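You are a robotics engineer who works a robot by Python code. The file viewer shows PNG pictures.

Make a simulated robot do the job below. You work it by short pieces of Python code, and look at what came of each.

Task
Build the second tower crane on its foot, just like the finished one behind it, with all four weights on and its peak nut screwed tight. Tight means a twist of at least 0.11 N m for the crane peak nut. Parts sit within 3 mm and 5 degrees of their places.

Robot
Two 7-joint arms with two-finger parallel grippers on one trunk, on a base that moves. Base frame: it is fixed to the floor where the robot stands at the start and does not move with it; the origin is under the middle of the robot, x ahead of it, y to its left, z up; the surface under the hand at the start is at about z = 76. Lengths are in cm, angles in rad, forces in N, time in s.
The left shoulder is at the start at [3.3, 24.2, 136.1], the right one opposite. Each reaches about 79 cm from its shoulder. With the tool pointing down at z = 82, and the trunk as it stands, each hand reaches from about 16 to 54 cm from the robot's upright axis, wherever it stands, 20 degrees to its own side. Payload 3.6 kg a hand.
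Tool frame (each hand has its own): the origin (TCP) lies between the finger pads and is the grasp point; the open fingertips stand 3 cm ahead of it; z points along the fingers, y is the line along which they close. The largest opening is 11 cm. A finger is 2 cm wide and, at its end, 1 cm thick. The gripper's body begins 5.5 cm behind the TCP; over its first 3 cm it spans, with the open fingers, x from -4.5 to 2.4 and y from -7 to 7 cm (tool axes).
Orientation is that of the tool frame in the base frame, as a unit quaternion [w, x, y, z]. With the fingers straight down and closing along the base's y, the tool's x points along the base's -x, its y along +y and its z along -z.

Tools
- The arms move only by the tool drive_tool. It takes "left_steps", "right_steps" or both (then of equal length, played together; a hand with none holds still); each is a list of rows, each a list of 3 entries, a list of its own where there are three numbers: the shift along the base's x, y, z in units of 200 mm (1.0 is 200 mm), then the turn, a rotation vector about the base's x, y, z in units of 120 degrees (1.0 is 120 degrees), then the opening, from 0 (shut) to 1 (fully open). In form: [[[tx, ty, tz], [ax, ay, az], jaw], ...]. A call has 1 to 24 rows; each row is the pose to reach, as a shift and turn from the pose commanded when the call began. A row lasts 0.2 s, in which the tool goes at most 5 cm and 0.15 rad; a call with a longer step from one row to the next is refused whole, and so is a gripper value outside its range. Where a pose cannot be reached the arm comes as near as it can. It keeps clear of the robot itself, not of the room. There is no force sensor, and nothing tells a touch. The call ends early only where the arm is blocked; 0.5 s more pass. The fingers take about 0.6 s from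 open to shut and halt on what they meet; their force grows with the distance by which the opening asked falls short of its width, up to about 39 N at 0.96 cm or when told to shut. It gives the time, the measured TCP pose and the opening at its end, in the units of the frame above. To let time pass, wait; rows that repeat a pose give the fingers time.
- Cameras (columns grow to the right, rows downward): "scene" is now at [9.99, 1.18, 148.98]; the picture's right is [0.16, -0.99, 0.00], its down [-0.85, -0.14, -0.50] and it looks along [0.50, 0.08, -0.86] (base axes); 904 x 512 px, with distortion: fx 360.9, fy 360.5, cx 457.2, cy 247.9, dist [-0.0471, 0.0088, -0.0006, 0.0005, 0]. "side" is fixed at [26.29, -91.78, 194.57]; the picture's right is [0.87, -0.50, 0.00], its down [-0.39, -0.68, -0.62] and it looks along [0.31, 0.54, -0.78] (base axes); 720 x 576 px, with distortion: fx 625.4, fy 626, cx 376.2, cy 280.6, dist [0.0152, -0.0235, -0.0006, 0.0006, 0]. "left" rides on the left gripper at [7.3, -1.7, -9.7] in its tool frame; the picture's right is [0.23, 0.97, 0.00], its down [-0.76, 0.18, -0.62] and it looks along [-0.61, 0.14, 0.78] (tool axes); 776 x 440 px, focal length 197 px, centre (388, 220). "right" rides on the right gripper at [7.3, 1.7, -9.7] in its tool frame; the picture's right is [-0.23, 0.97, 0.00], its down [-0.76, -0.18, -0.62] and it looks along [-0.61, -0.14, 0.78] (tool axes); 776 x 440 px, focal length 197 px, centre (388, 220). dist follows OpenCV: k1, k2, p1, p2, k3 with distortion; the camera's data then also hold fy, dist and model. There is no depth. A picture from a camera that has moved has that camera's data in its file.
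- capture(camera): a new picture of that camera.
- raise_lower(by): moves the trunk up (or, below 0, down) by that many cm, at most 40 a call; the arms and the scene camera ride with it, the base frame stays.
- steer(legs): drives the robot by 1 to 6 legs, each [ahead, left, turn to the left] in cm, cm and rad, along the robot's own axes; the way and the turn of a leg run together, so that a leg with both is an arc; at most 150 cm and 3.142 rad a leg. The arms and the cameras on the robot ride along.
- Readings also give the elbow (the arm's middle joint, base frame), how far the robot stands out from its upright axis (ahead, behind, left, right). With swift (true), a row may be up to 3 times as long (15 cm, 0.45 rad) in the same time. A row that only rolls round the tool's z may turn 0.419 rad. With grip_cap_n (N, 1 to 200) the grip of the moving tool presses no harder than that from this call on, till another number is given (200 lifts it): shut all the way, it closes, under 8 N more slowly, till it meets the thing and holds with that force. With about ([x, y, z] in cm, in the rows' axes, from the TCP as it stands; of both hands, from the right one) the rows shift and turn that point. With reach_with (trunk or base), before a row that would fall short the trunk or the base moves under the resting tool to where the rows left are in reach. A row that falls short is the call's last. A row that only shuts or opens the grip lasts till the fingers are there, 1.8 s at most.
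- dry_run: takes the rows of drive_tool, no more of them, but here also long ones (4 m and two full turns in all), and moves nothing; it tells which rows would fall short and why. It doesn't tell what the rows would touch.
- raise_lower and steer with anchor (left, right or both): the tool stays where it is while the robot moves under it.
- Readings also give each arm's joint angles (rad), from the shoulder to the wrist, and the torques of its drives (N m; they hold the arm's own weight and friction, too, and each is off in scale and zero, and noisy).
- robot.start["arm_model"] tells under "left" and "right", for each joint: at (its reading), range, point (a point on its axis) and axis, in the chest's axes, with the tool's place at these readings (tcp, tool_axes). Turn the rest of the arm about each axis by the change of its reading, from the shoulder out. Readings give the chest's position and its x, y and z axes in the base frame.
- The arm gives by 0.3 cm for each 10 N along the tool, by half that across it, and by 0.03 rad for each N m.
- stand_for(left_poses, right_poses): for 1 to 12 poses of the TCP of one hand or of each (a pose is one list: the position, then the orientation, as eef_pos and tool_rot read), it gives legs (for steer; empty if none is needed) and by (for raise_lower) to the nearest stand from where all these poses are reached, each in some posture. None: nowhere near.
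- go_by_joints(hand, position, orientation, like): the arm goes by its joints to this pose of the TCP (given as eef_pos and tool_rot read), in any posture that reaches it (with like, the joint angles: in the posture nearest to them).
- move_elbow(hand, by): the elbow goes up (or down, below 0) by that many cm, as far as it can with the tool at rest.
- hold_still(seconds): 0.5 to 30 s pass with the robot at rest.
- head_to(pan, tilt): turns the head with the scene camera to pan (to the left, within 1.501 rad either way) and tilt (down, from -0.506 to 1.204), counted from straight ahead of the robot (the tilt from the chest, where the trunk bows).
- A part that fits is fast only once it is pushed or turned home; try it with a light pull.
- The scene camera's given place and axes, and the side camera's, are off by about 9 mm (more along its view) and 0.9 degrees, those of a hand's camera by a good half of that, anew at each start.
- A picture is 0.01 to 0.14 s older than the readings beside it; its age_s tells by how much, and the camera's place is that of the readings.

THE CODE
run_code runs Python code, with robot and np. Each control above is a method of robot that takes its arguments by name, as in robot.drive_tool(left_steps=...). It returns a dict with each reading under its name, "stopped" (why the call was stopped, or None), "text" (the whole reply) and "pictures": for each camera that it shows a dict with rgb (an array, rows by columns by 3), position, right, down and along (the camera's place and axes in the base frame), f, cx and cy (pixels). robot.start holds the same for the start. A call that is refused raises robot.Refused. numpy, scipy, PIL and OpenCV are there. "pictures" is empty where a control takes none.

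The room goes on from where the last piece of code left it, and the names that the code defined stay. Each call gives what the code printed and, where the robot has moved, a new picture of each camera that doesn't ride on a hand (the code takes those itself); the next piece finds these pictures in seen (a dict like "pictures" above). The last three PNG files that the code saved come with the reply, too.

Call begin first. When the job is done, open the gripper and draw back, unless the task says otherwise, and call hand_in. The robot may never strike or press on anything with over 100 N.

Request:
begin()

```text
The code runs in /workdir/runs/start0.
time_s: 0.0
left_eef_pos: [37.39, 17.28, 101.81]
left_tool_rot: [0.001, 0.0, 1.0, -0.001]
left_finger_gap: 11.0
left_joint angles: [1.073, 0.749, -1.436, 1.977, 1.695, -1.822, 1.789]
left_joint torques: [12.06, 1.94, 6.01, 2.59, 0.0, 0.05, 0.1]
left_elbow: [24.63, 43.18, 123.73]
right_eef_pos: [39.37, -11.69, 109.54]
right_tool_rot: [-0.001, 0.0, 1.0, 0.0]
right_finger_gap: 11.01
right_joint angles: [1.702, 0.545, -1.93, 1.934, -2.037, 1.487, -2.192]
right_joint torques: [12.88, 0.94, 5.56, -0.59, 0.14, 0.04, -0.01]
right_elbow: [31.54, -38.04, 138.06]
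trunk travel left (down, up): [-47.5, 28.8]
robot x, y, heading: [-0.11, -0.26, -0.0]
stands out: [45.4, 27.0, 49.8, 44.9]
chest position: [1.24, 0.05, 136.17]
chest axes: [[0.9993, 0.0, -0.0369], [0.0, 1.0, 0.0], [0.0369, 0.0, 0.9993]]
head pan, tilt: [0.161, 1.044]
at 0 s; pictures: scene, side
```

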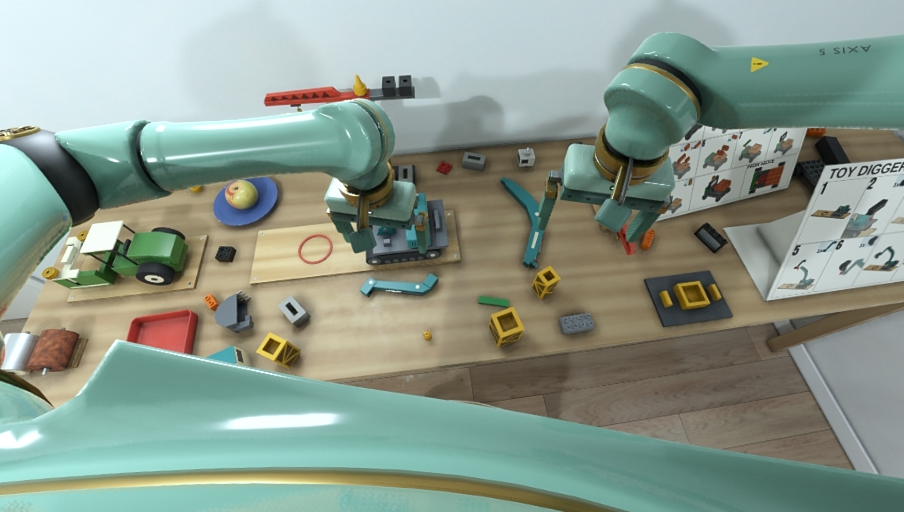

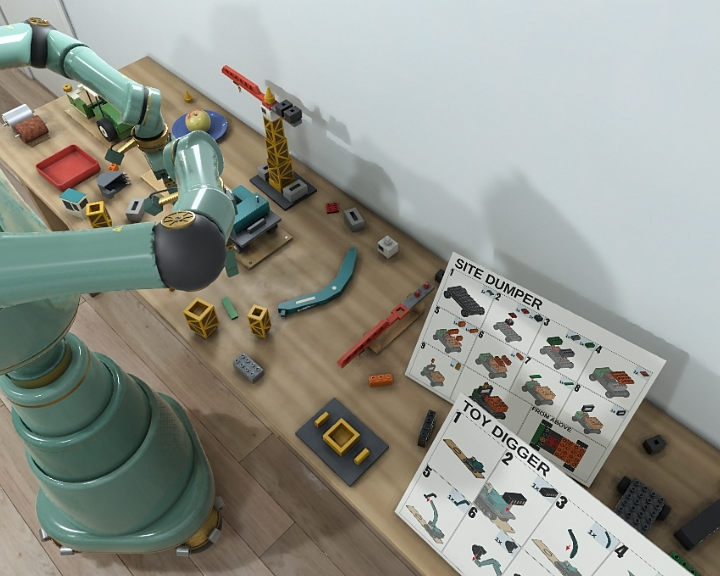

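```python
from PIL import Image
import cv2, json
print(robot.start.keys())
for k,v in robot.start.items():
    if k not in('pictures',): print(k, str(v)[:1500])
def save(p,name,scale=1,crop=None):
    im=Image.fromarray(p['rgb'] if isinstance(p,dict) else p)
    if crop: im=im.crop(crop)
    if scale!=1: im=im.resize((int(im.width*scale),int(im.height*scale)),Image.LANCZOS)
    im.save(name)
P=robot.start['pictures']
for c in P: print(c,{k:v for k,v in P[c].items() if k!='rgb'})
l=robot.capture(camera='left'); r=robot.capture(camera='right')
print(l.keys()); print(l['text'])
save(l['pictures']['left'],'l.png',1.5); save(r['pictures']['right'],'r.png',1.5)
save(P['side'],'s.png',3,(150,40,480,400))
```

```text
dict_keys(['stopped', 'text', 'time_s', 'left_eef_pos', 'left_tool_rot', 'left_finger_gap', 'left_joint angles', 'left_joint torques', 'left_elbow', 'right_eef_pos', 'right_tool_rot', 'right_finger_gap', 'right_joint angles', 'right_joint torques', 'right_elbow', 'trunk travel left (down, up)', 'robot x, y, heading', 'stands out', 'chest position', 'chest axes', 'head pan, tilt', 'pictures', 'arm_model'])
stopped None
text time_s: 0.0
left_eef_pos: [37.39, 17.28, 101.81]
left_tool_rot: [0.001, 0.0, 1.0, -0.001]
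left_finger_gap: 11.0
left_joint angles: [1.073, 0.749, -1.436, 1.977, 1.695, -1.822, 1.789]
left_joint torques: [12.06, 1.94, 6.01, 2.59, 0.0, 0.05, 0.1]
left_elbow: [24.63, 43.18, 123.73]
right_eef_pos: [39.37, -11.69, 109.54]
right_tool_rot: [-0.001, 0.0, 1.0, 0.0]
right_finger_gap: 11.01
right_joint angles: [1.702, 0.545, -1.93, 1.934, -2.037, 1.487, -2.192]
right_joint torques: [12.88, 0.94, 5.56, -0.59, 0.14, 0.04, -0.01]
right_elbow: [31.54, -38.04, 138.06]
trunk travel left (down, up): [-47.5, 28.8]
robot x, y, heading: [-0.11, -0.26, -0.0]
stands out: [45.4, 27.0, 49.8, 44.9]
chest position: [1.24, 0.05, 136.17]
chest axes: [[0.9993, 0.0, -0.0369], [0.0, 1.0, 0.0], [0.0369, 0.0, 0.9993]]
head pan, tilt: [0.161, 1.044]
time_s 0.0
left_eef_pos [37.39, 17.28, 101.81]
left_tool_rot [0.001, 0.0, 1.0, -0.001]
left_finger_gap 11.0
left_joint angles [1.073, 0.749, -1.436, 1.977, 1.695, -1.822, 1.789]
left_joint torques [12.06, 1.94, 6.01, 2.59, 0.0, 0.05, 0.1]
left_elbow [24.63, 43.18, 123.73]
right_eef_pos [39.37, -11.69, 109.54]
right_tool_rot [-0.001, 0.0, 1.0, 0.0]
right_finger_gap 11.01
right_joint angles [1.702, 0.545, -1.93, 1.934, -2.037, 1.487, -2.192]
right_joint torques [12.88, 0.94, 5.56, -0.59, 0.14, 0.04, -0.01]
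right_elbow [31.54, -38.04, 138.06]
trunk travel left (down, up) [-47.5, 28.8]
robot x, y, heading [-0.11, -0.26, -0.0]
stands out [45.4, 27.0, 49.8, 44.9]
chest position [1.24, 0.05, 136.17]
chest axes [[0.9993, 0.0, -0.0369], [0.0, 1.0, 0.0], [0.0369, 0.0, 0.9993]]
head pan, tilt [0.161, 1.044]
arm_model {'left': {'at': [1.0739, 0.74927, -1.43658, 1.97659, 1.69541, -1.82247, 1.78879], 'range': [[-1.15192, 2.96706], [-0.40143, 2.56563], [-2.56563, 2.56563], [0.03491, 2.51327], [-2.86234, 2.86234], [-2.86234, 2.86234], [-3.00197, 3.00197]], 'point': [[1.94, 17.36, 0.02], [1.94, 24.17, 0.03], [7.97, 30.54, -3.24], [23.94, 43.3, -11.45], [29.65, 35.67, -13.08], [36.49, 17.35, -14.05], [36.7, 17.35, -19.55]], 'axis': [[0.0, -1.0, 0.0], [0.4763, 0.0, 0.8793], [-0.6437, -0.6812, 0.3487], [-0.392, -0.0979, -0.9148], [-0.3497, 0.9355, 0.0497], [-0.8638, 0.1869, 0.4678], [-0.0377, 0.0007, 0.9993]], 'slides': [False, False, False, False, False, False, False], 'tcp': [37.21, 17.34, -33.04], 'tool_axes': [[-0.9993, -0.0009, -0.0377], [-0.0009, 1.0, -0.0007], [0.0377, -0.0007, -0.9993]]}, 'right': {'at': [1.70082, 0.54472, -1.92946, 1.93417, -2.0368, 1.48754, -2.19283], 'range': [[-1.15192, 2.96706], [-0.40143, 2.56563], [-2.56563, 2.56563], [0.03491, 2.51327], [-2.86234, 2.86234], [-2.86234, 2.86234], [-3.00197, 3.00197]], 'point': [[1.94, -17.37, 0.02], [1.94, -24.18, 0.02], [9.88, -29.03, 1.07], [29.93, -38.01, 2.66], [34.55, -30.0, -0.15], [38.29, -11.73, -6.14], [38.49, -11.73, -11.63]], 'axis': [[0.0, -1.0, 0.0], [0.1301, 0.0, -0.9915], [0.848, -0.5182, 0.1113], [0.0585, 0.3002, 0.9521], [0.191, 0.9327, -0.3058], [-0.6852, 0.5043, -0.5255], [0.0364, 0.0, -0.9993]], 'slides': [False, False, False, False, False, False, False], 'tcp': [38.98, -11.73, -25.12], 'tool_axes': [[-0.9993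, -0.
scene {'position': array([  9.99,   1.18, 148.98]), 'right': array([ 0.1597, -0.9872,  0.    ]), 'down': array([-0.8533, -0.138 , -0.5028]), 'along': array([ 0.4964,  0.0803, -0.8644]), 'f': 360.9, 'cx': 457.2, 'cy': 247.9, 'fy': 360.5, 'dist': array([-0.0471,  0.0088, -0.0006,  0.0005,  0.    ]), 'model': 'radial', 'age_s': 0.113}
right {'position': array([ 32.13,  -9.99, 119.18]), 'right': array([ 2.273e-01,  9.738e-01, -4.000e-04]), 'down': array([ 0.7626, -0.1778,  0.6219]), 'along': array([ 0.6055, -0.1417, -0.7831]), 'f': 196.7, 'cx': 388.0, 'cy': 220.0, 'age_s': 0.114}
left {'position': array([ 30.09,  15.83, 111.41]), 'right': array([-2.289e-01,  9.734e-01,  1.000e-04]), 'down': array([0.761 , 0.179 , 0.6236]), 'along': array([ 0.607 ,  0.1428, -0.7817]), 'f': 196.7, 'cx': 388.0, 'cy': 220.0, 'age_s': 0.104}
side {'position': array([ 26.29, -91.78, 194.57]), 'right': array([ 0.8683, -0.4961,  0.    ]), 'down': array([-0.3881, -0.6792, -0.6229]), 'along': array([ 0.3091,  0.5409, -0.7823]), 'f': 625.4, 'cx': 376.2, 'cy': 280.6, 'fy': 626.0, 'dist': array([ 0.0152, -0.0235, -0.0006,  0.0006,  0.    ]), 'model': 'radial', 'age_s': 0.115}
dict_keys(['stopped', 'text', 'taken', 'pictures'])
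taken
at 0 s; pictures: l.png, r.png, s.png
```

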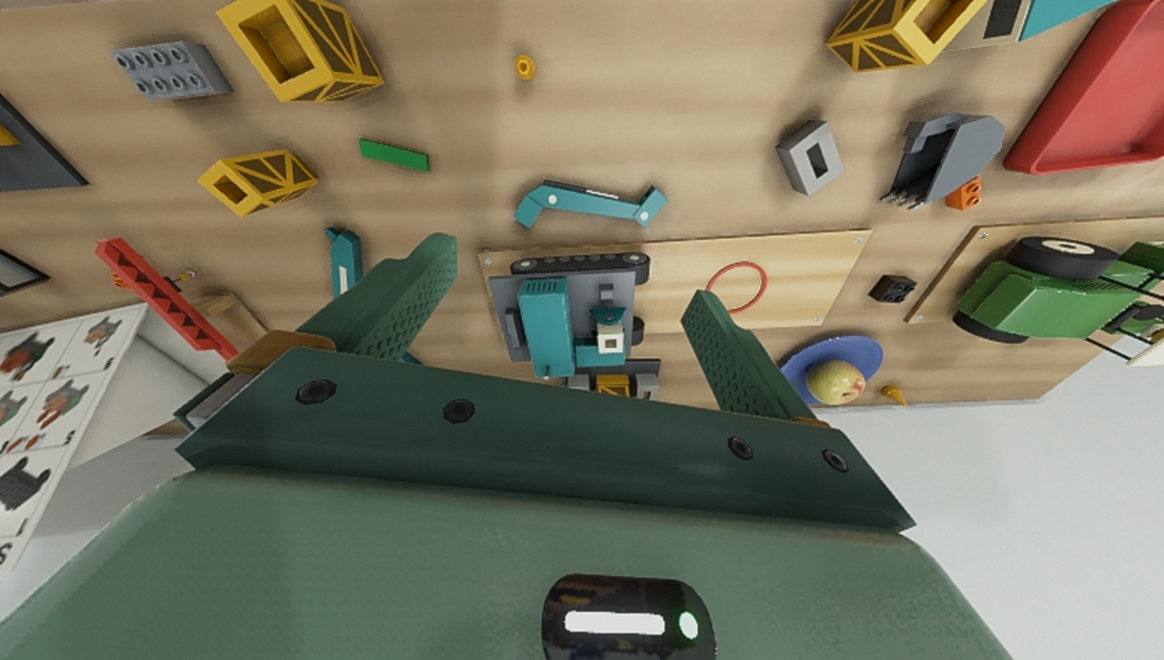

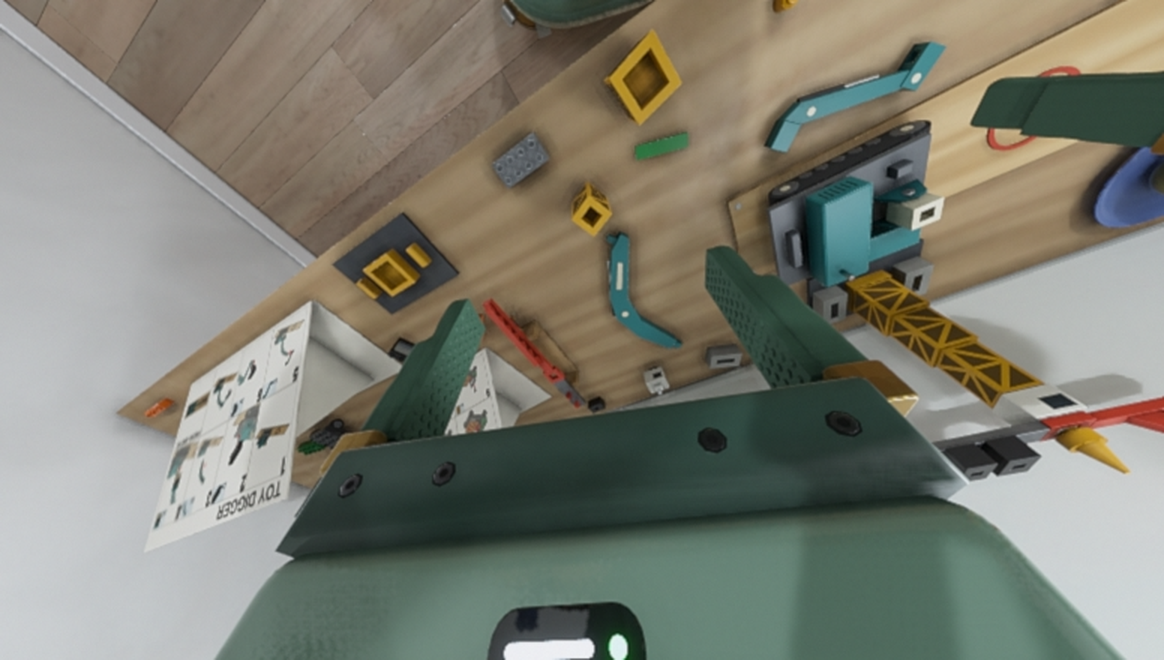

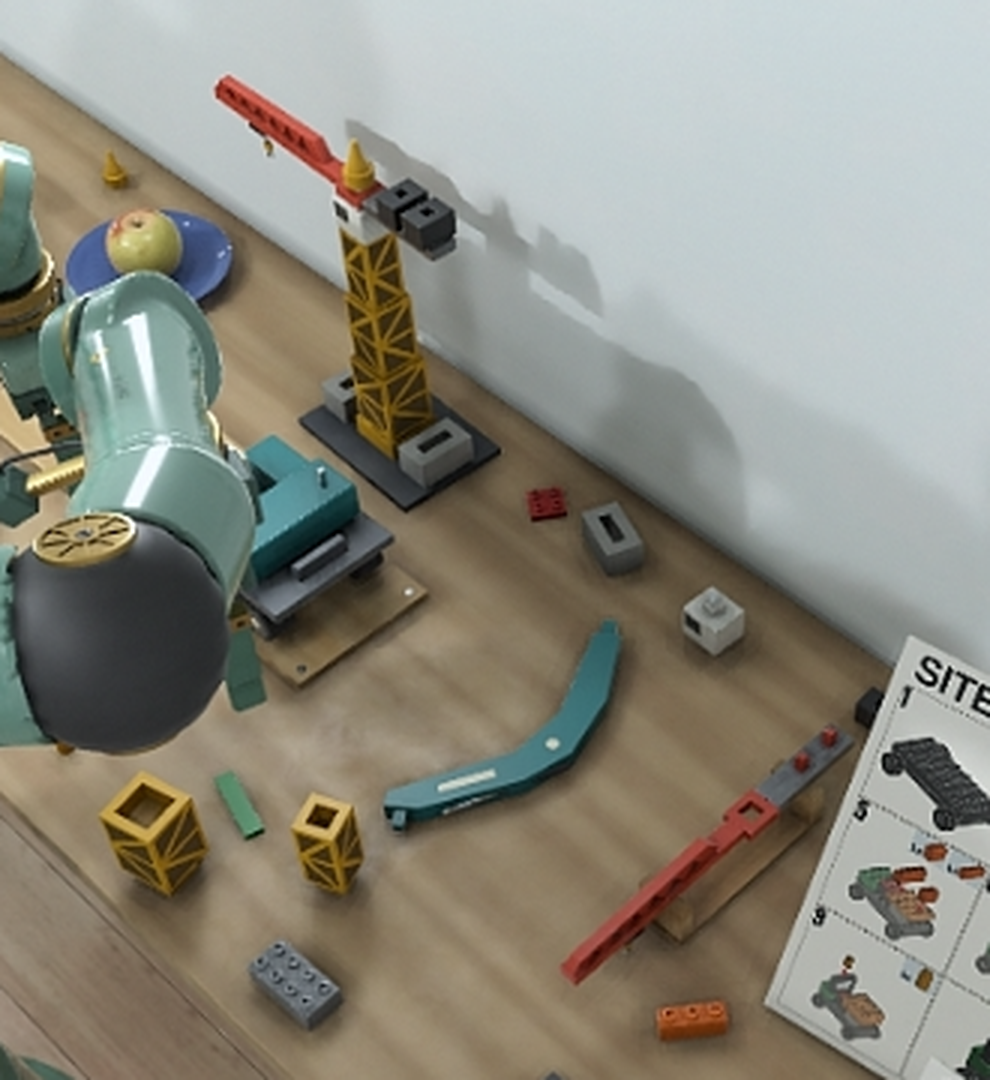

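```python
from scipy.spatial.transform import Rotation as Rot
np.set_printoptions(precision=3,suppress=True,linewidth=160)
def camR(p): return np.array([p['right'],p['down'],p['along']],float)  # rows
def Kd(p):
    K=np.array([[p['f'],0,p['cx']],[0,p.get('fy',p['f']),p['cy']],[0,0,1.]])
    d=np.array(p.get('dist',np.zeros(5)),float)
    return K,d
def ray(p,uv):
    K,d=Kd(p)
    n=cv2.undistortPoints(np.array(uv,float).reshape(-1,1,2),K,d).reshape(-1,2)
    v=np.c_[n,np.ones(len(n))]@camR(p)
    v/=np.linalg.norm(v,axis=1)[:,None]
    return v[0] if np.ndim(uv)==1 else v
def onz(p,uv,z):
    v=ray(p,uv); o=np.array(p['position'],float)
    if v.ndim==1: return o+v*(z-o[2])/v[2]
    return o+v*((z-o[2])/v[:,2])[:,None]
def proj(p,X):
    X=np.array(X,float); one=X.ndim==1
    Xc=(X.reshape(-1,3)-p['position'])@camR(p).T
    K,d=Kd(p)
    uv,_=cv2.projectPoints(Xc.reshape(-1,1,3),np.zeros(3),np.zeros(3),K,d)
    uv=uv.reshape(-1,2)
    return uv[0] if one else uv
def tri(obs):
    A=np.zeros((3,3));b=np.zeros(3)
    for p,uv in obs:
        v=ray(p,uv);M=np.eye(3)-np.outer(v,v);A+=M;b+=M@np.array(p['position'])
    X=np.linalg.solve(A,b)
    return X,[np.round(proj(p,X)-uv,1) for p,uv in obs]
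S=P['scene'];D=P['side']
for n,uv,z in [('big',(506,320),83),('small',(547,277),82),('mid',(272,346),82),('cab',(526,155),79),('bal1',(474,158),78.5),('bal2',(292,308),78.5),('foot',(692,293),78),('nut',(197,189),77),('tbl fl',(200,395),76),('tbl fr',(770,321),76),('tbl back',(420,153),76),('tbl back r',(880,128),76)]:
    print(n,onz(S,uv,z))
for n,uv,z in [('big',(200,311),83),('small',(258,313),82),('cab',(388,243),79),('bal1',(354,216),78.5),('foot',(341,434),78),('nut',(188,98),77),('cw1',(440,274),78),('cw2',(653,441),78),('jibtip',(342,364),80),('jibend',(430,285),80),('crane',(283,190),77)]:
    print('side',n,onz(D,uv,z))
print(tri([(S,(506,320)),(D,(200,311))]),tri([(S,(692,293)),(D,(341,434))]),tri([(S,(358,75)),(D,(268,87))]))
save(S,'a.png',3,(430,120,850,360)); save(S,'b.png',3,(30,60,480,400)); save(D,'c.png',3,(280,240,720,576))
```

```text
big [33.7   -4.372 83.   ]
small [ 44.558 -11.935  82.   ]
mid [21.794 38.369 82.   ]
cab [81.252 -5.772 79.   ]
bal1 [78.417  7.74  78.5  ]
bal2 [30.658 39.365 78.5  ]
foot [ 47.688 -44.061  78.   ]
nut [58.042 78.057 77.   ]
tbl fl [11.306 51.917 76.   ]
tbl fr [ 44.603 -61.489  76.   ]
tbl back [80.342 23.017 76.   ]
tbl back r [ 115.152 -114.42    76.   ]
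side big [32.57  -2.859 83.   ]
side small [43.554 -8.931 82.   ]
side cab [80.404 -2.983 79.   ]
side bal1 [77.745  9.828 78.5  ]
side foot [ 46.882 -41.599  78.   ]
side nut [57.817 81.854 77.   ]
side cw1 [ 86.659 -17.026  78.   ]
side cw2 [ 99.708 -73.422  78.   ]
side jibtip [ 54.083 -28.55   80.   ]
side jibend [ 81.785 -19.914  80.   ]
side crane [66.354 29.323 77.   ]
(array([32.712, -4.284, 84.977]), [array([0.3, 1.5]), array([ 0.9, -1. ])]) (array([ 46.47 , -42.593,  80.302]), [array([-0. , -0.1]), array([ 0., -0.])]) (array([ 66.418,  28.809, 109.036]), [array([-1.1, -2.2]), array([-0. ,  1.8])])
at 0 s; pictures: a.png, b.png, c.png
```

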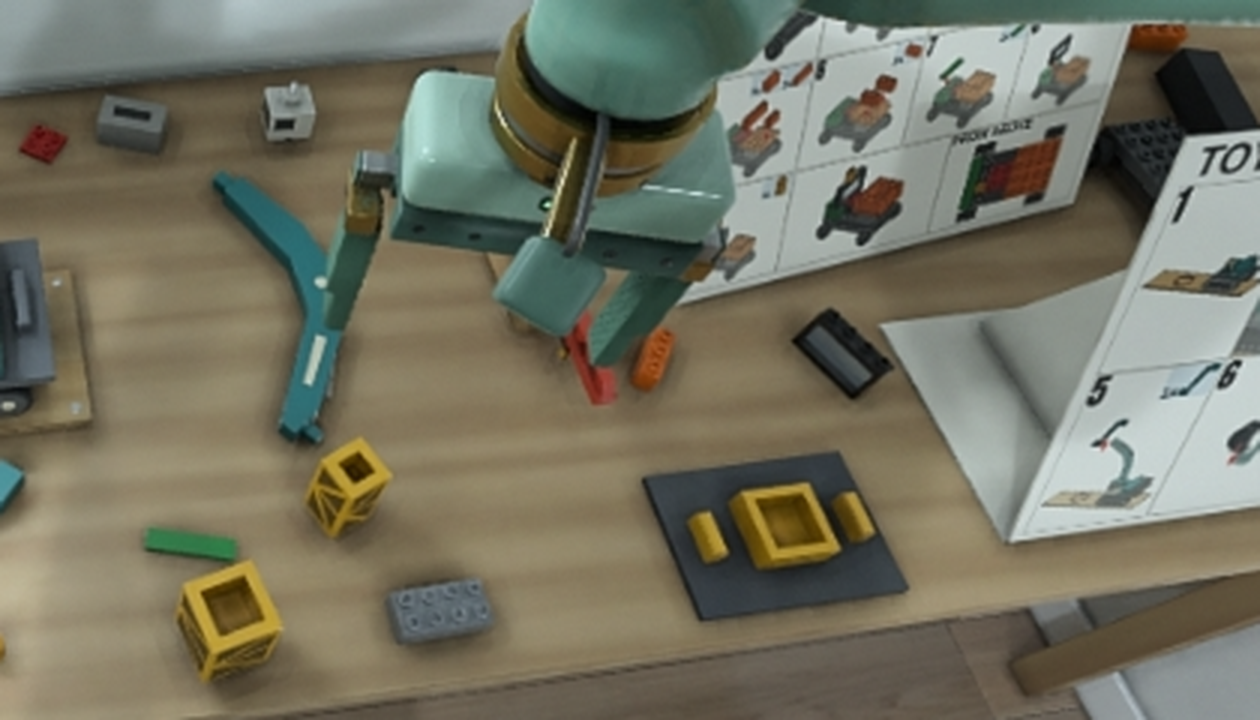

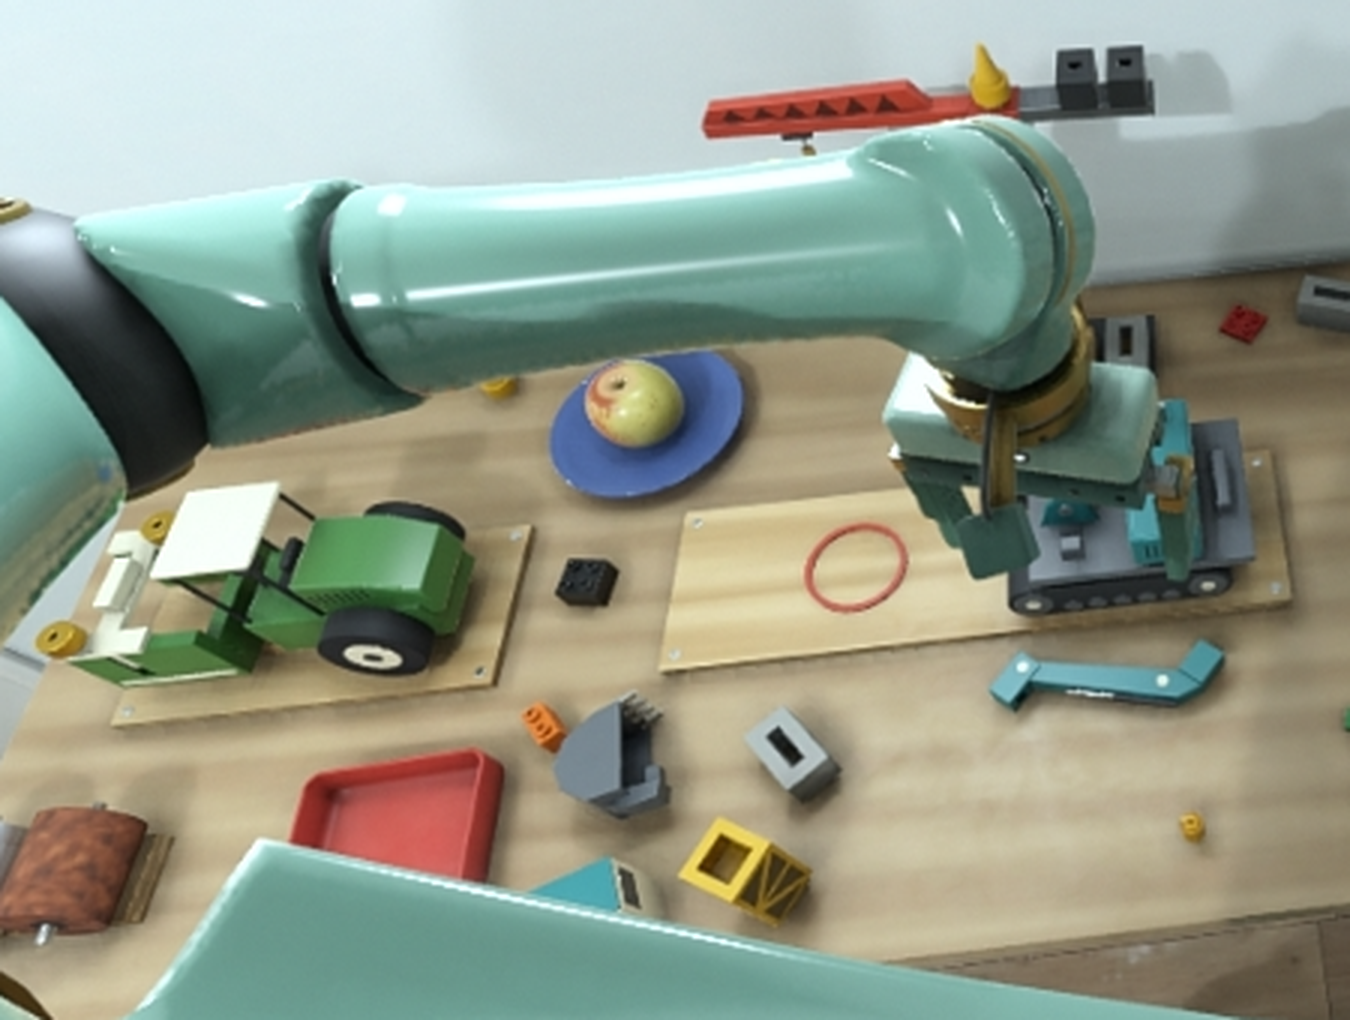

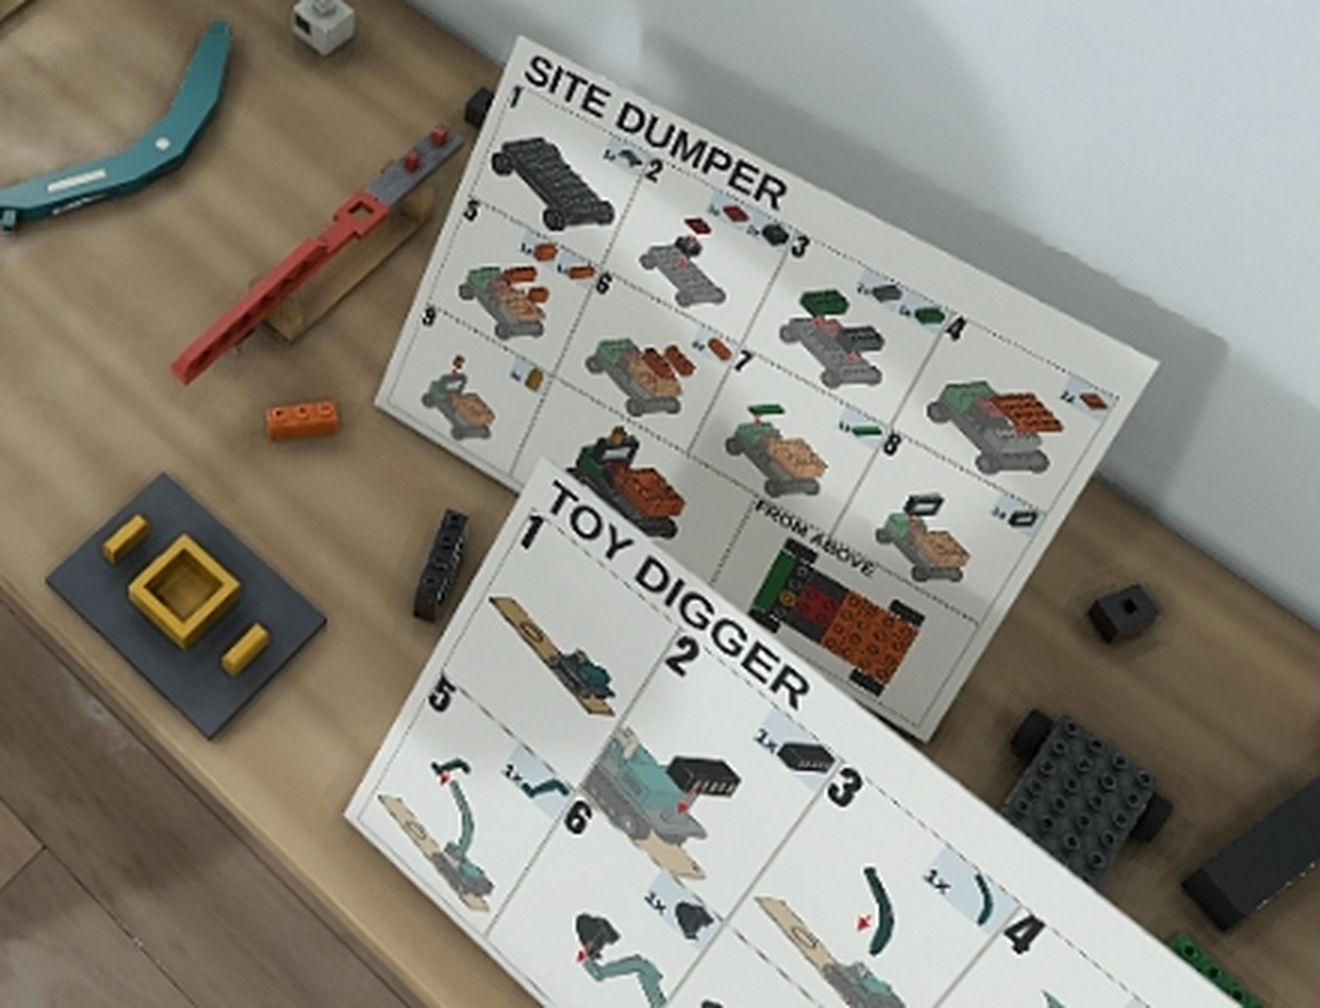

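```python
import time
ST=dict(robot.start)
def upd(r):
    for k,v in r.items():
        if k not in('pictures','text','stopped'): ST[k]=v
    if r.get('stopped'): print('STOPPED:',r['stopped'])
    return r
def q2R(q): return Rot.from_quat([q[1],q[2],q[3],q[0]]).as_matrix()
def R2q(R):
    q=Rot.from_matrix(R).as_quat(); return [float(q[3]),float(q[0]),float(q[1]),float(q[2])]
def pos(h): return np.array(ST[h+'_eef_pos'],float)
def rot(h): return q2R(ST[h+'_tool_rot'])
def gap(h): return ST[h+'_finger_gap']
JAW={'left':1.0,'right':1.0}
def Rz(a): return Rot.from_euler('z',a,degrees=True).as_matrix()
def Ry(a): return Rot.from_euler('y',a,degrees=True).as_matrix()
def Rx(a): return Rot.from_euler('x',a,degrees=True).as_matrix()
R0=np.diag([-1.,1,-1])
def down(yaw,pitch=0,roll=0):
    # yaw: heading in deg; pitch>0 leans the fingers forward (along heading)
    return Rz(yaw)@Ry(-pitch)@Rx(roll)@R0
def mkrows(dp,rv,j0,j1,v=4.0,w=0.12,n=None):
    dp=np.array(dp,float); rv=np.array(rv,float)
    if n is None: n=max(1,int(np.ceil(max(np.linalg.norm(dp)/v,np.linalg.norm(rv)/w))))
    return [[list(map(float,dp*(i+1)/n/20)),list(map(float,rv*(i+1)/n/np.radians(120))),float(j1)] for i in range(n)]
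def rel(h,dp=(0,0,0),rv=(0,0,0),jaw=None,v=4.0,w=0.12,hold=0,**kw):
    dp=np.array(dp,float); rv=np.array(rv,float)
    if jaw is not None: JAW[h]=jaw
    n=max(1,int(np.ceil(max(np.linalg.norm(dp)/v,np.linalg.norm(rv)/w))))
    k=int(np.ceil(n/(24-hold))); m=int(np.ceil(n/k))
    for i in range(k):
        rows=mkrows(dp/k,rv/k,0,JAW[h],n=m)
        if i==k-1: rows+= [rows[-1]]*hold
        r=upd(robot.drive_tool(**{h+'_steps':rows},**kw))
        if r.get('stopped'): break
    return r
def goto(h,p=None,R=None,jaw=None,v=4.0,w=0.12,**kw):
    dp=np.zeros(3) if p is None else np.array(p,float)-pos(h)
    rv=np.zeros(3) if R is None else Rot.from_matrix(R@rot(h).T).as_rotvec()
    r=rel(h,dp,rv,jaw,v,w,**kw)
    e=0 if p is None else np.linalg.norm(np.array(p)-pos(h))
    ea=0 if R is None else np.linalg.norm(Rot.from_matrix(R@rot(h).T).as_rotvec())
    if e>0.3 or ea>0.02: print('goto',h,'off',round(e,2),round(ea,3),pos(h))
    return r
def dry(h,p,R=None,pr=True):
    dp=np.array(p,float)-pos(h)
    rv=np.zeros(3) if R is None else Rot.from_matrix(R@rot(h).T).as_rotvec()
    n=min(24,max(1,int(np.ceil(max(np.linalg.norm(dp)/4,np.linalg.norm(rv)/.12)))))
    r=robot.dry_run(**{h+'_steps':mkrows(dp,rv,0,JAW[h],n=n)})
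    if pr: print(r['text'])
    return r
def cap(c):
    r=robot.capture(camera=c); p=r['pictures'][c]
    if c in('left','right'): p['tp']=pos(c); p['tR']=rot(c)
    return p
def status():
    for k in ['time_s','left_eef_pos','left_tool_rot','left_finger_gap','left_joint angles','left_elbow','right_eef_pos','right_tool_rot','right_finger_gap','right_joint angles','right_elbow','robot x, y, heading','chest position','trunk travel left (down, up)','stands out']: print(k,ST[k])
r=goto('left',[25,35,115]); print(r['text'])
r=goto('right',[30,-35,115])
status()
```

```text
time_s: 1.9
left_eef_pos: [25.08, 35.05, 114.92]
left_tool_rot: [0.0, 0.0, 1.0, -0.002]
left_finger_gap: 11.0
left_joint angles: [1.204, 1.627, -1.272, 2.506, 2.061, -1.796, 1.445]
left_joint torques: [4.12, 3.89, 5.34, -0.17, 0.02, 0.03, 0.15]
left_elbow: [4.63, 55.53, 136.71]
right_eef_pos: [39.34, -11.72, 109.56]
right_tool_rot: [-0.001, 0.0, 1.0, 0.0]
right_finger_gap: 11.01
right_joint angles: [1.7, 0.546, -1.929, 1.934, -2.035, 1.487, -2.194]
right_joint torques: [13.02, 0.56, 5.17, -0.58, 0.04, 0.09, 0.06]
right_elbow: [31.54, -38.04, 138.06]
left joints allow a turn about the tool's z of: [4.363, -1.571]
trunk travel left (down, up): [-47.5, 28.8]
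robot x, y, heading: [-0.11, -0.26, -0.0]
stands out: [45.4, 27.0, 62.1, 44.9]
chest position: [1.19, 0.06, 136.17]
chest axes: [[0.9993, -0.0001, -0.0365], [0.0001, 1.0, -0.0001], [0.0365, 0.0001, 0.9993]]
head pan, tilt: [0.161, 1.044]
time_s 3.8
left_eef_pos [25.09, 35.03, 114.92]
left_tool_rot [-0.001, -0.001, 1.0, -0.001]
left_finger_gap 11.0
left_joint angles [1.204, 1.623, -1.271, 2.503, 2.063, -1.801, 1.45]
left_elbow [4.75, 55.27, 136.62]
right_eef_pos [30.01, -35.0, 114.97]
right_tool_rot [0.001, 0.0, 1.0, 0.003]
right_finger_gap 11.01
right_joint angles [2.053, 1.464, -2.121, 2.34, -2.152, 1.754, -2.819]
right_elbow [9.33, -55.16, 137.08]
robot x, y, heading [-0.11, -0.26, -0.0]
chest position [1.29, -0.1, 136.11]
trunk travel left (down, up) [-47.5, 28.8]
stands out [35.1, 27.0, 62.1, 61.8]
at 4 s; pictures: scene, side
```

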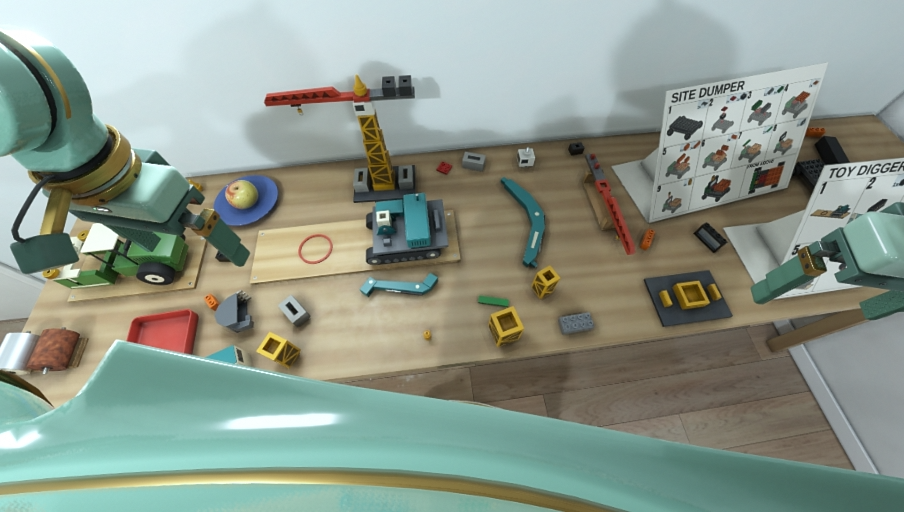

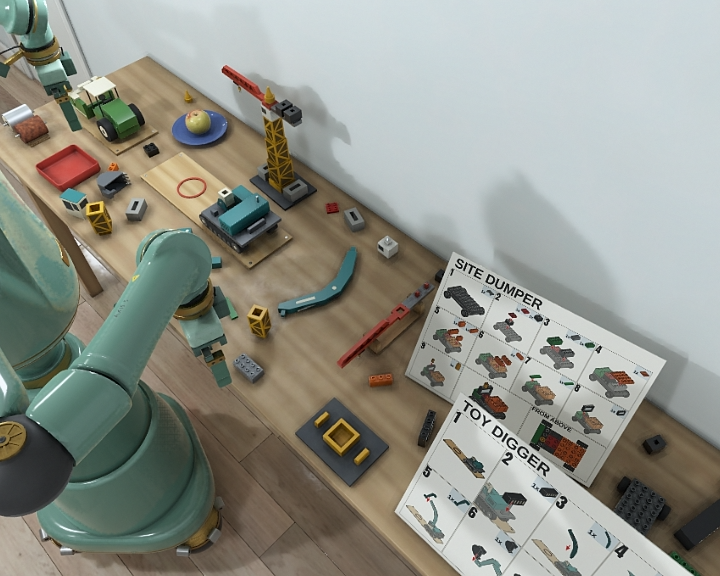

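```python
S0=seen['scene'];D0=seen['side']
save(S0,'a.png',6,(250,60,450,220))
r=upd(robot.head_to(pan=-0.9,tilt=0.9)); SR=cap('scene'); save(SR,'b.png',1.5)
r=upd(robot.head_to(pan=1.1,tilt=0.9)); SL=cap('scene'); save(SL,'c.png',1.5)
r=upd(robot.head_to(pan=0.161,tilt=0.9))
```

```text
at 9 s; pictures: scene, side, a.png, b.png, c.png
```

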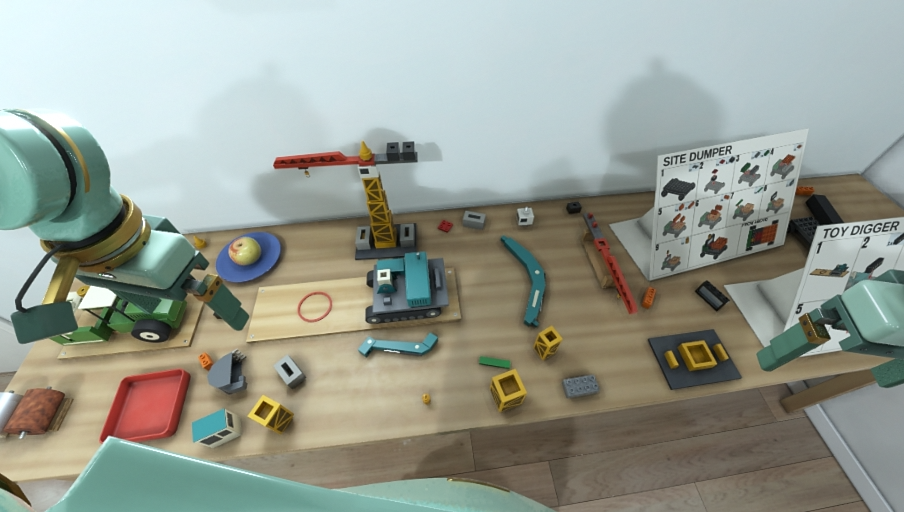

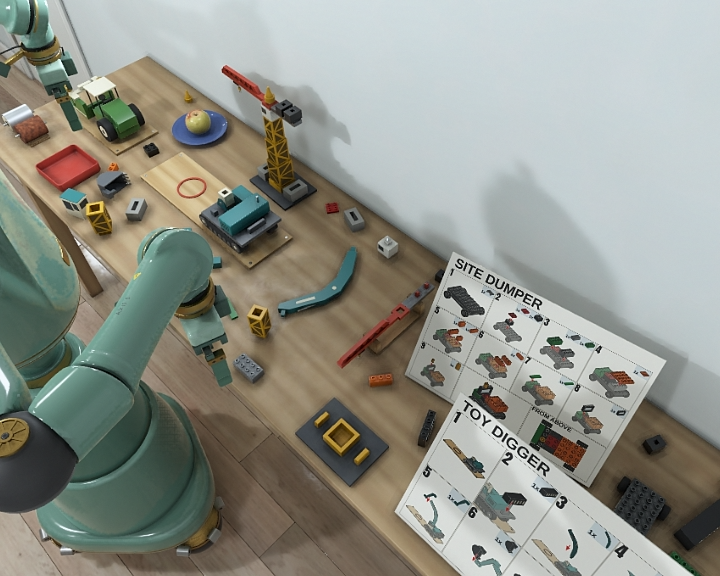

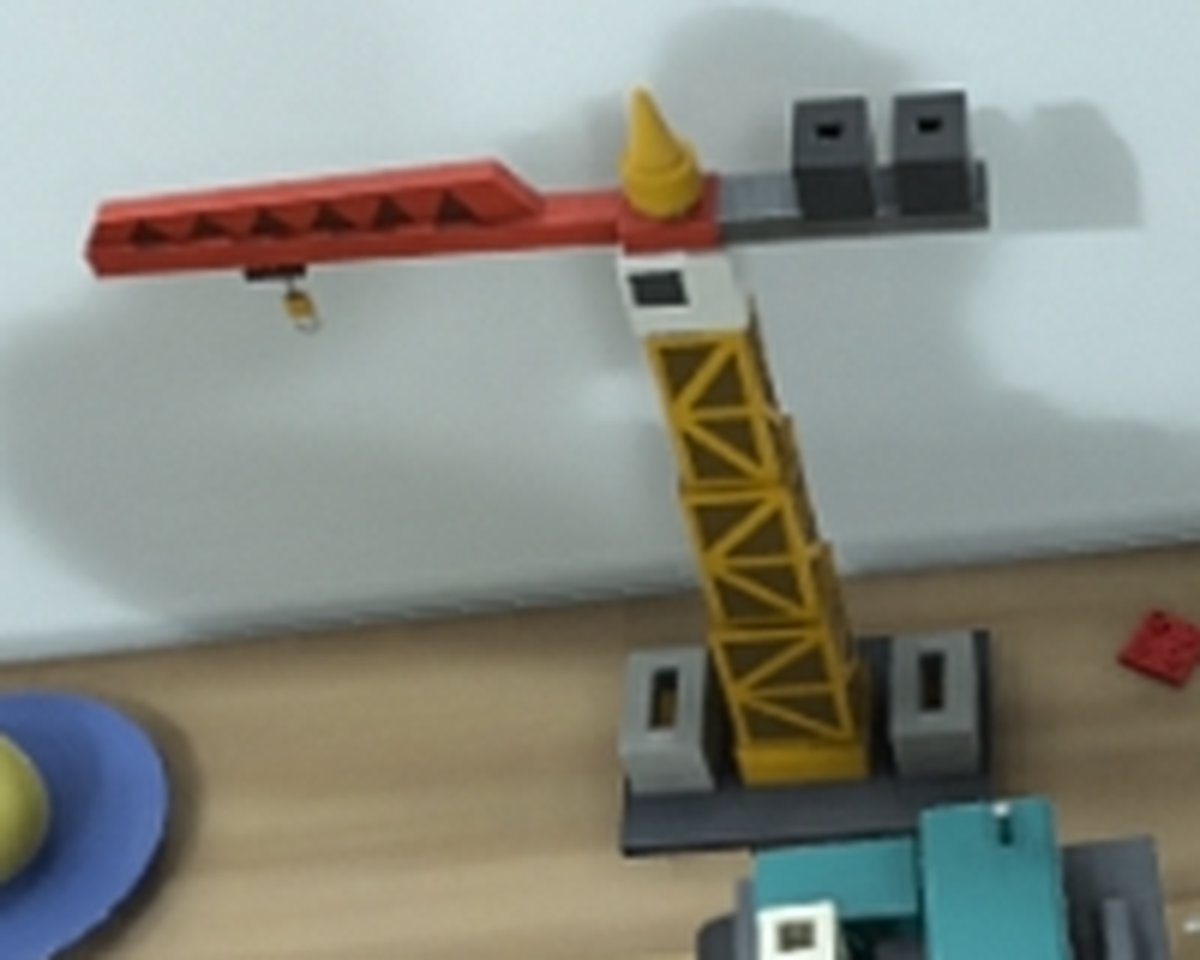

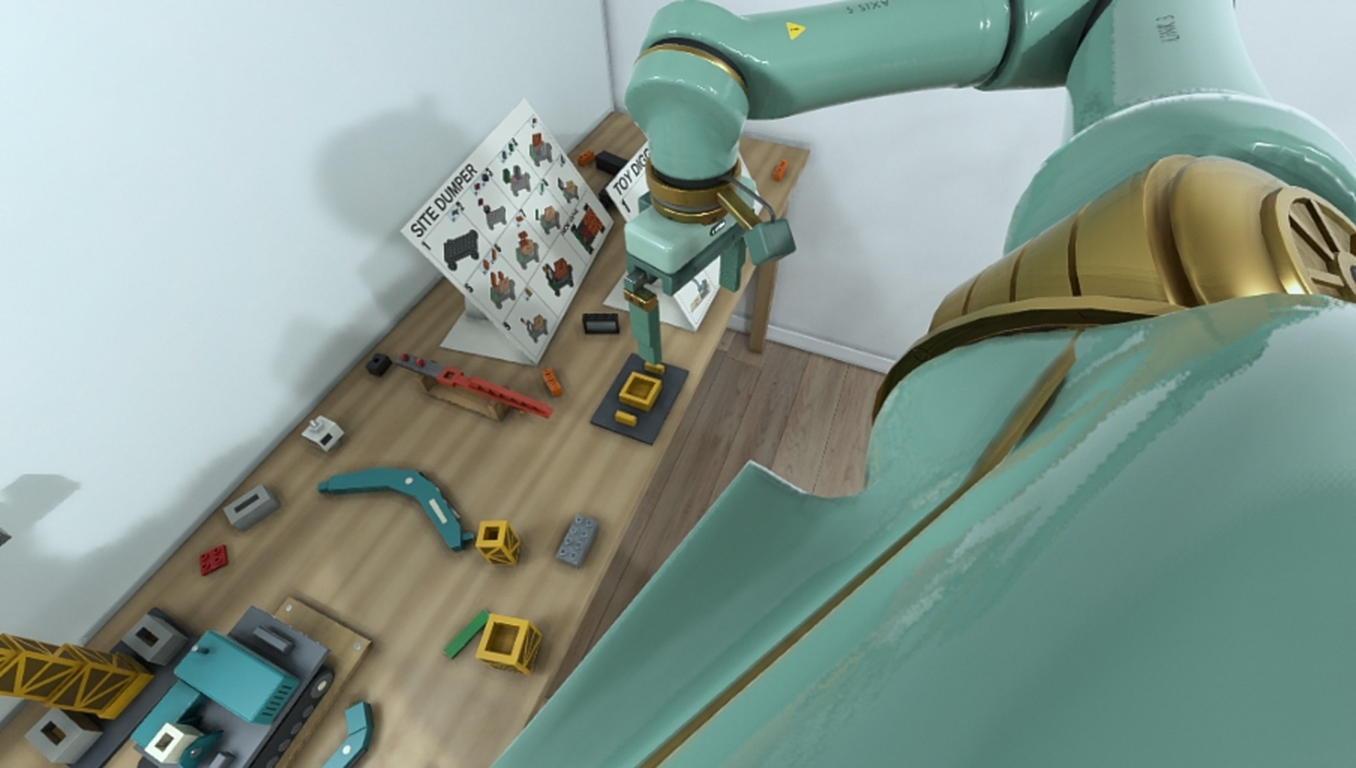

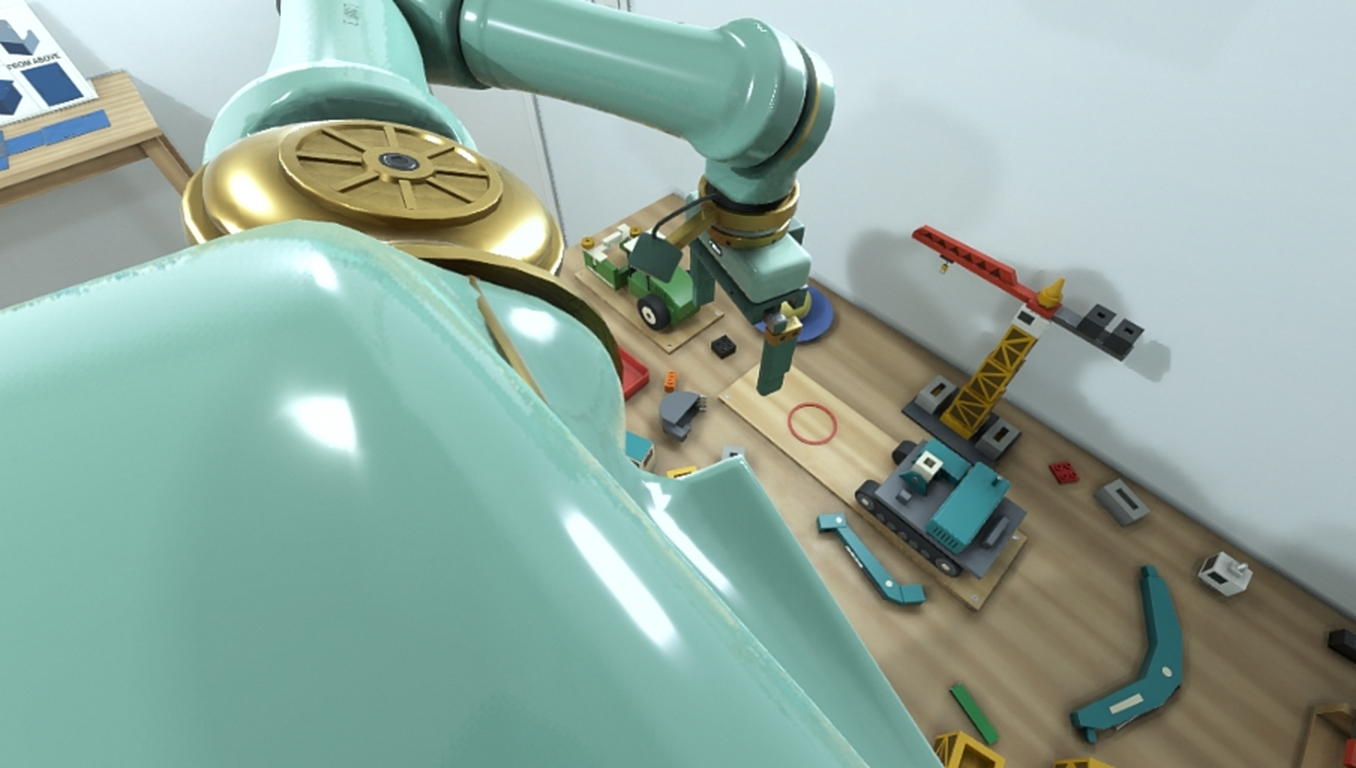

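```python
S1=seen['scene']
fe=onz(S1,[(60,476),(400,428),(760,368)],76); be=onz(S1,[(230,226),(520,199),(820,177)],76)
print(fe,be)
for e in (fe,be):
    d=e[0]-e[-1]; print(np.degrees(np.arctan2(-d[0],d[1])))
e=onz(D0,[(150,56),(440,261),(715,428)],76);d=e[0]-e[-1]; print(e,np.degrees(np.arctan2(-d[0],d[1])))
e=onz(D0,[(170,312),(440,555)],76);d=e[0]-e[-1]; print(e,np.degrees(np.arctan2(-d[0],d[1])))
TH=16.5
def T(X): return np.array(X,float)@Rz(TH)      # base->table
def B(X): return np.array(X,float)@Rz(TH).T    # table->base
print('front',T(fe),'back',T(be))
print('corner BR',T(onz(SR,(613/1.5,111/1.5),76)),'FR',T(onz(SR,(808/1.5,147/1.5),76)),'leg',T(onz(SR,(757/1.5,352/1.5),0)),'wall',T(onz(SR,[(790/1.5,345/1.5),(880/1.5,372/1.5)],0)))
for n,a,b in [('sd tl',(657,156),(453,252)),('sd tr',(808,129),(666,360)),('sd bl',(649,279),(405,374)),('td tl',(817,224),(461,392)),('td bl',(770,359),(395,513)),('cw1',(573,206),(440,274)),('nut',(197,242),(188,99)),('peak',(364,141),(268,86)),('jibtip',(274,160),(223,67))]:
    X,e=tri([(S1,a),(D0,b)]); print(n,T(X),e)
print('cw2',T(onz(D0,(653,441),78.5)))
print('TL corner',T(onz(D0,(148,56),76)))
print('other table',T(onz(SL,[(128/1.5,72/1.5),(160/1.5,130/1.5),(0,190/1.5)],76)))
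```

```text
[[  4.908  73.468  76.   ]
 [ 24.077  14.506  76.   ]
 [ 47.019 -58.004  76.   ]] [[  66.207   75.044   76.   ]
 [  89.933   -4.374   76.   ]
 [ 116.97  -100.914   76.   ]]
17.76067390969125
16.092565772584106
[[ 54.798 112.324  76.   ]
 [ 89.987 -12.263  76.   ]
 [113.975 -77.304  76.   ]] 17.331293527139366
[[ 26.808   5.906  76.   ]
 [ 51.865 -70.072  76.   ]] 18.252351503959115
front [[ 25.572  69.049  76.   ]
 [ 27.205   7.071  76.   ]
 [ 28.609 -68.969  76.   ]] back [[  84.794   53.15    76.   ]
 [  84.987  -29.736   76.   ]
 [  83.492 -129.98    76.   ]]
corner BR [  82.815 -143.856   76.   ] FR [  26.029 -145.226   76.   ] leg [  29.471 -136.982    0.   ] wall [[  19.177 -144.795    0.   ]
 [ -13.977 -144.441    0.   ]]
sd tl [ 66.775 -51.193 103.53 ] [array([-0.1, -0.3]), array([-0.1,  0.3])]
sd tr [ 72.498 -92.489 103.788] [array([-0.2, -0.7]), array([-0.4,  0.9])]
sd bl [ 51.961 -53.384  78.363] [array([0.1, 0.1]), array([ 0.1, -0.2])]
td tl [ 44.418 -71.341 103.717] [array([0.4, 0.9]), array([ 0.6, -1. ])]
td bl [ 29.601 -71.293  77.171] [array([0.4, 0.9]), array([ 0.7, -0.9])]
cw1 [ 76.608 -42.018  80.146] [array([-0.2, -0.6]), array([-0.2,  0.6])]
nut [76.244 57.47  80.041] [array([-0.2, -0.3]), array([0. , 0.3])]
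peak [ 71.892   8.792 109.171] [array([-1.2, -2.4]), array([-0.1,  2.2])]
jibtip [ 72.313  27.063 106.015] [array([-0.8, -1.2]), array([0.1, 1.2])]
cw2 [ 74.425 -98.704  78.5  ]
TL corner [83.975 92.623 76.   ]
other table [[ -0.133 274.434  76.   ]
 [ -0.768 218.166  76.   ]
 [-39.05  213.393  76.   ]]
at 9 s; pictures: none, as the robot has not moved
```

```python
TH=17.0
def rob():
    x,y,h=ST['robot x, y, heading']; t=T([x,y,0]); return np.array([t[0],t[1],np.degrees(h)-TH])
def drive_to(u,v,hd=0,**kw):
    x,y,h=ST['robot x, y, heading']
    dh=np.radians(TH+hd)-h
    legs=[]
    if abs(dh)>0.01: legs.append([0,0,float(dh)]); h=h+dh
    d=(B([u,v,0])-[x,y,0])@Rz(np.degrees(h))
    if np.linalg.norm(d)>0.3: legs.append([float(d[0]),float(d[1]),0])
    if legs: r=upd(robot.steer(legs=legs,**kw))
    print('robot at',rob())
goto('right',[33,-25,115]); goto('left',[33,25,117])
drive_to(-3,-38)
upd(robot.head_to(pan=0,tilt=0.95))
status()
```

```text
goto right off 0.34 0 [ 32.78 -25.24 114.92]
goto left off 0.38 0 [ 32.89  24.9  116.65]
robot at [ -2.881 -37.266  -0.098]
time_s 17.1
left_eef_pos [32.16, -2.73, 116.79]
left_tool_rot [0.0, -0.15, 0.989, 0.0]
left_finger_gap 11.0
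left_joint angles [1.34, 1.091, -1.286, 2.311, 2.218, -2.08, 1.906]
left_elbow [12.17, 17.8, 132.54]
right_eef_pos [47.1, -50.56, 114.9]
right_tool_rot [-0.001, -0.15, 0.989, 0.0]
right_finger_gap 11.01
right_joint angles [1.955, 1.065, -2.058, 2.309, -2.035, 1.583, -2.407]
right_elbow [42.3, -77.89, 140.89]
robot x, y, heading [8.14, -36.46, 0.295]
chest position [9.52, -35.8, 136.36]
trunk travel left (down, up) [-47.7, 28.6]
stands out [38.8, 28.8, 57.1, 57.1]
at 17 s; pictures: scene, side
```

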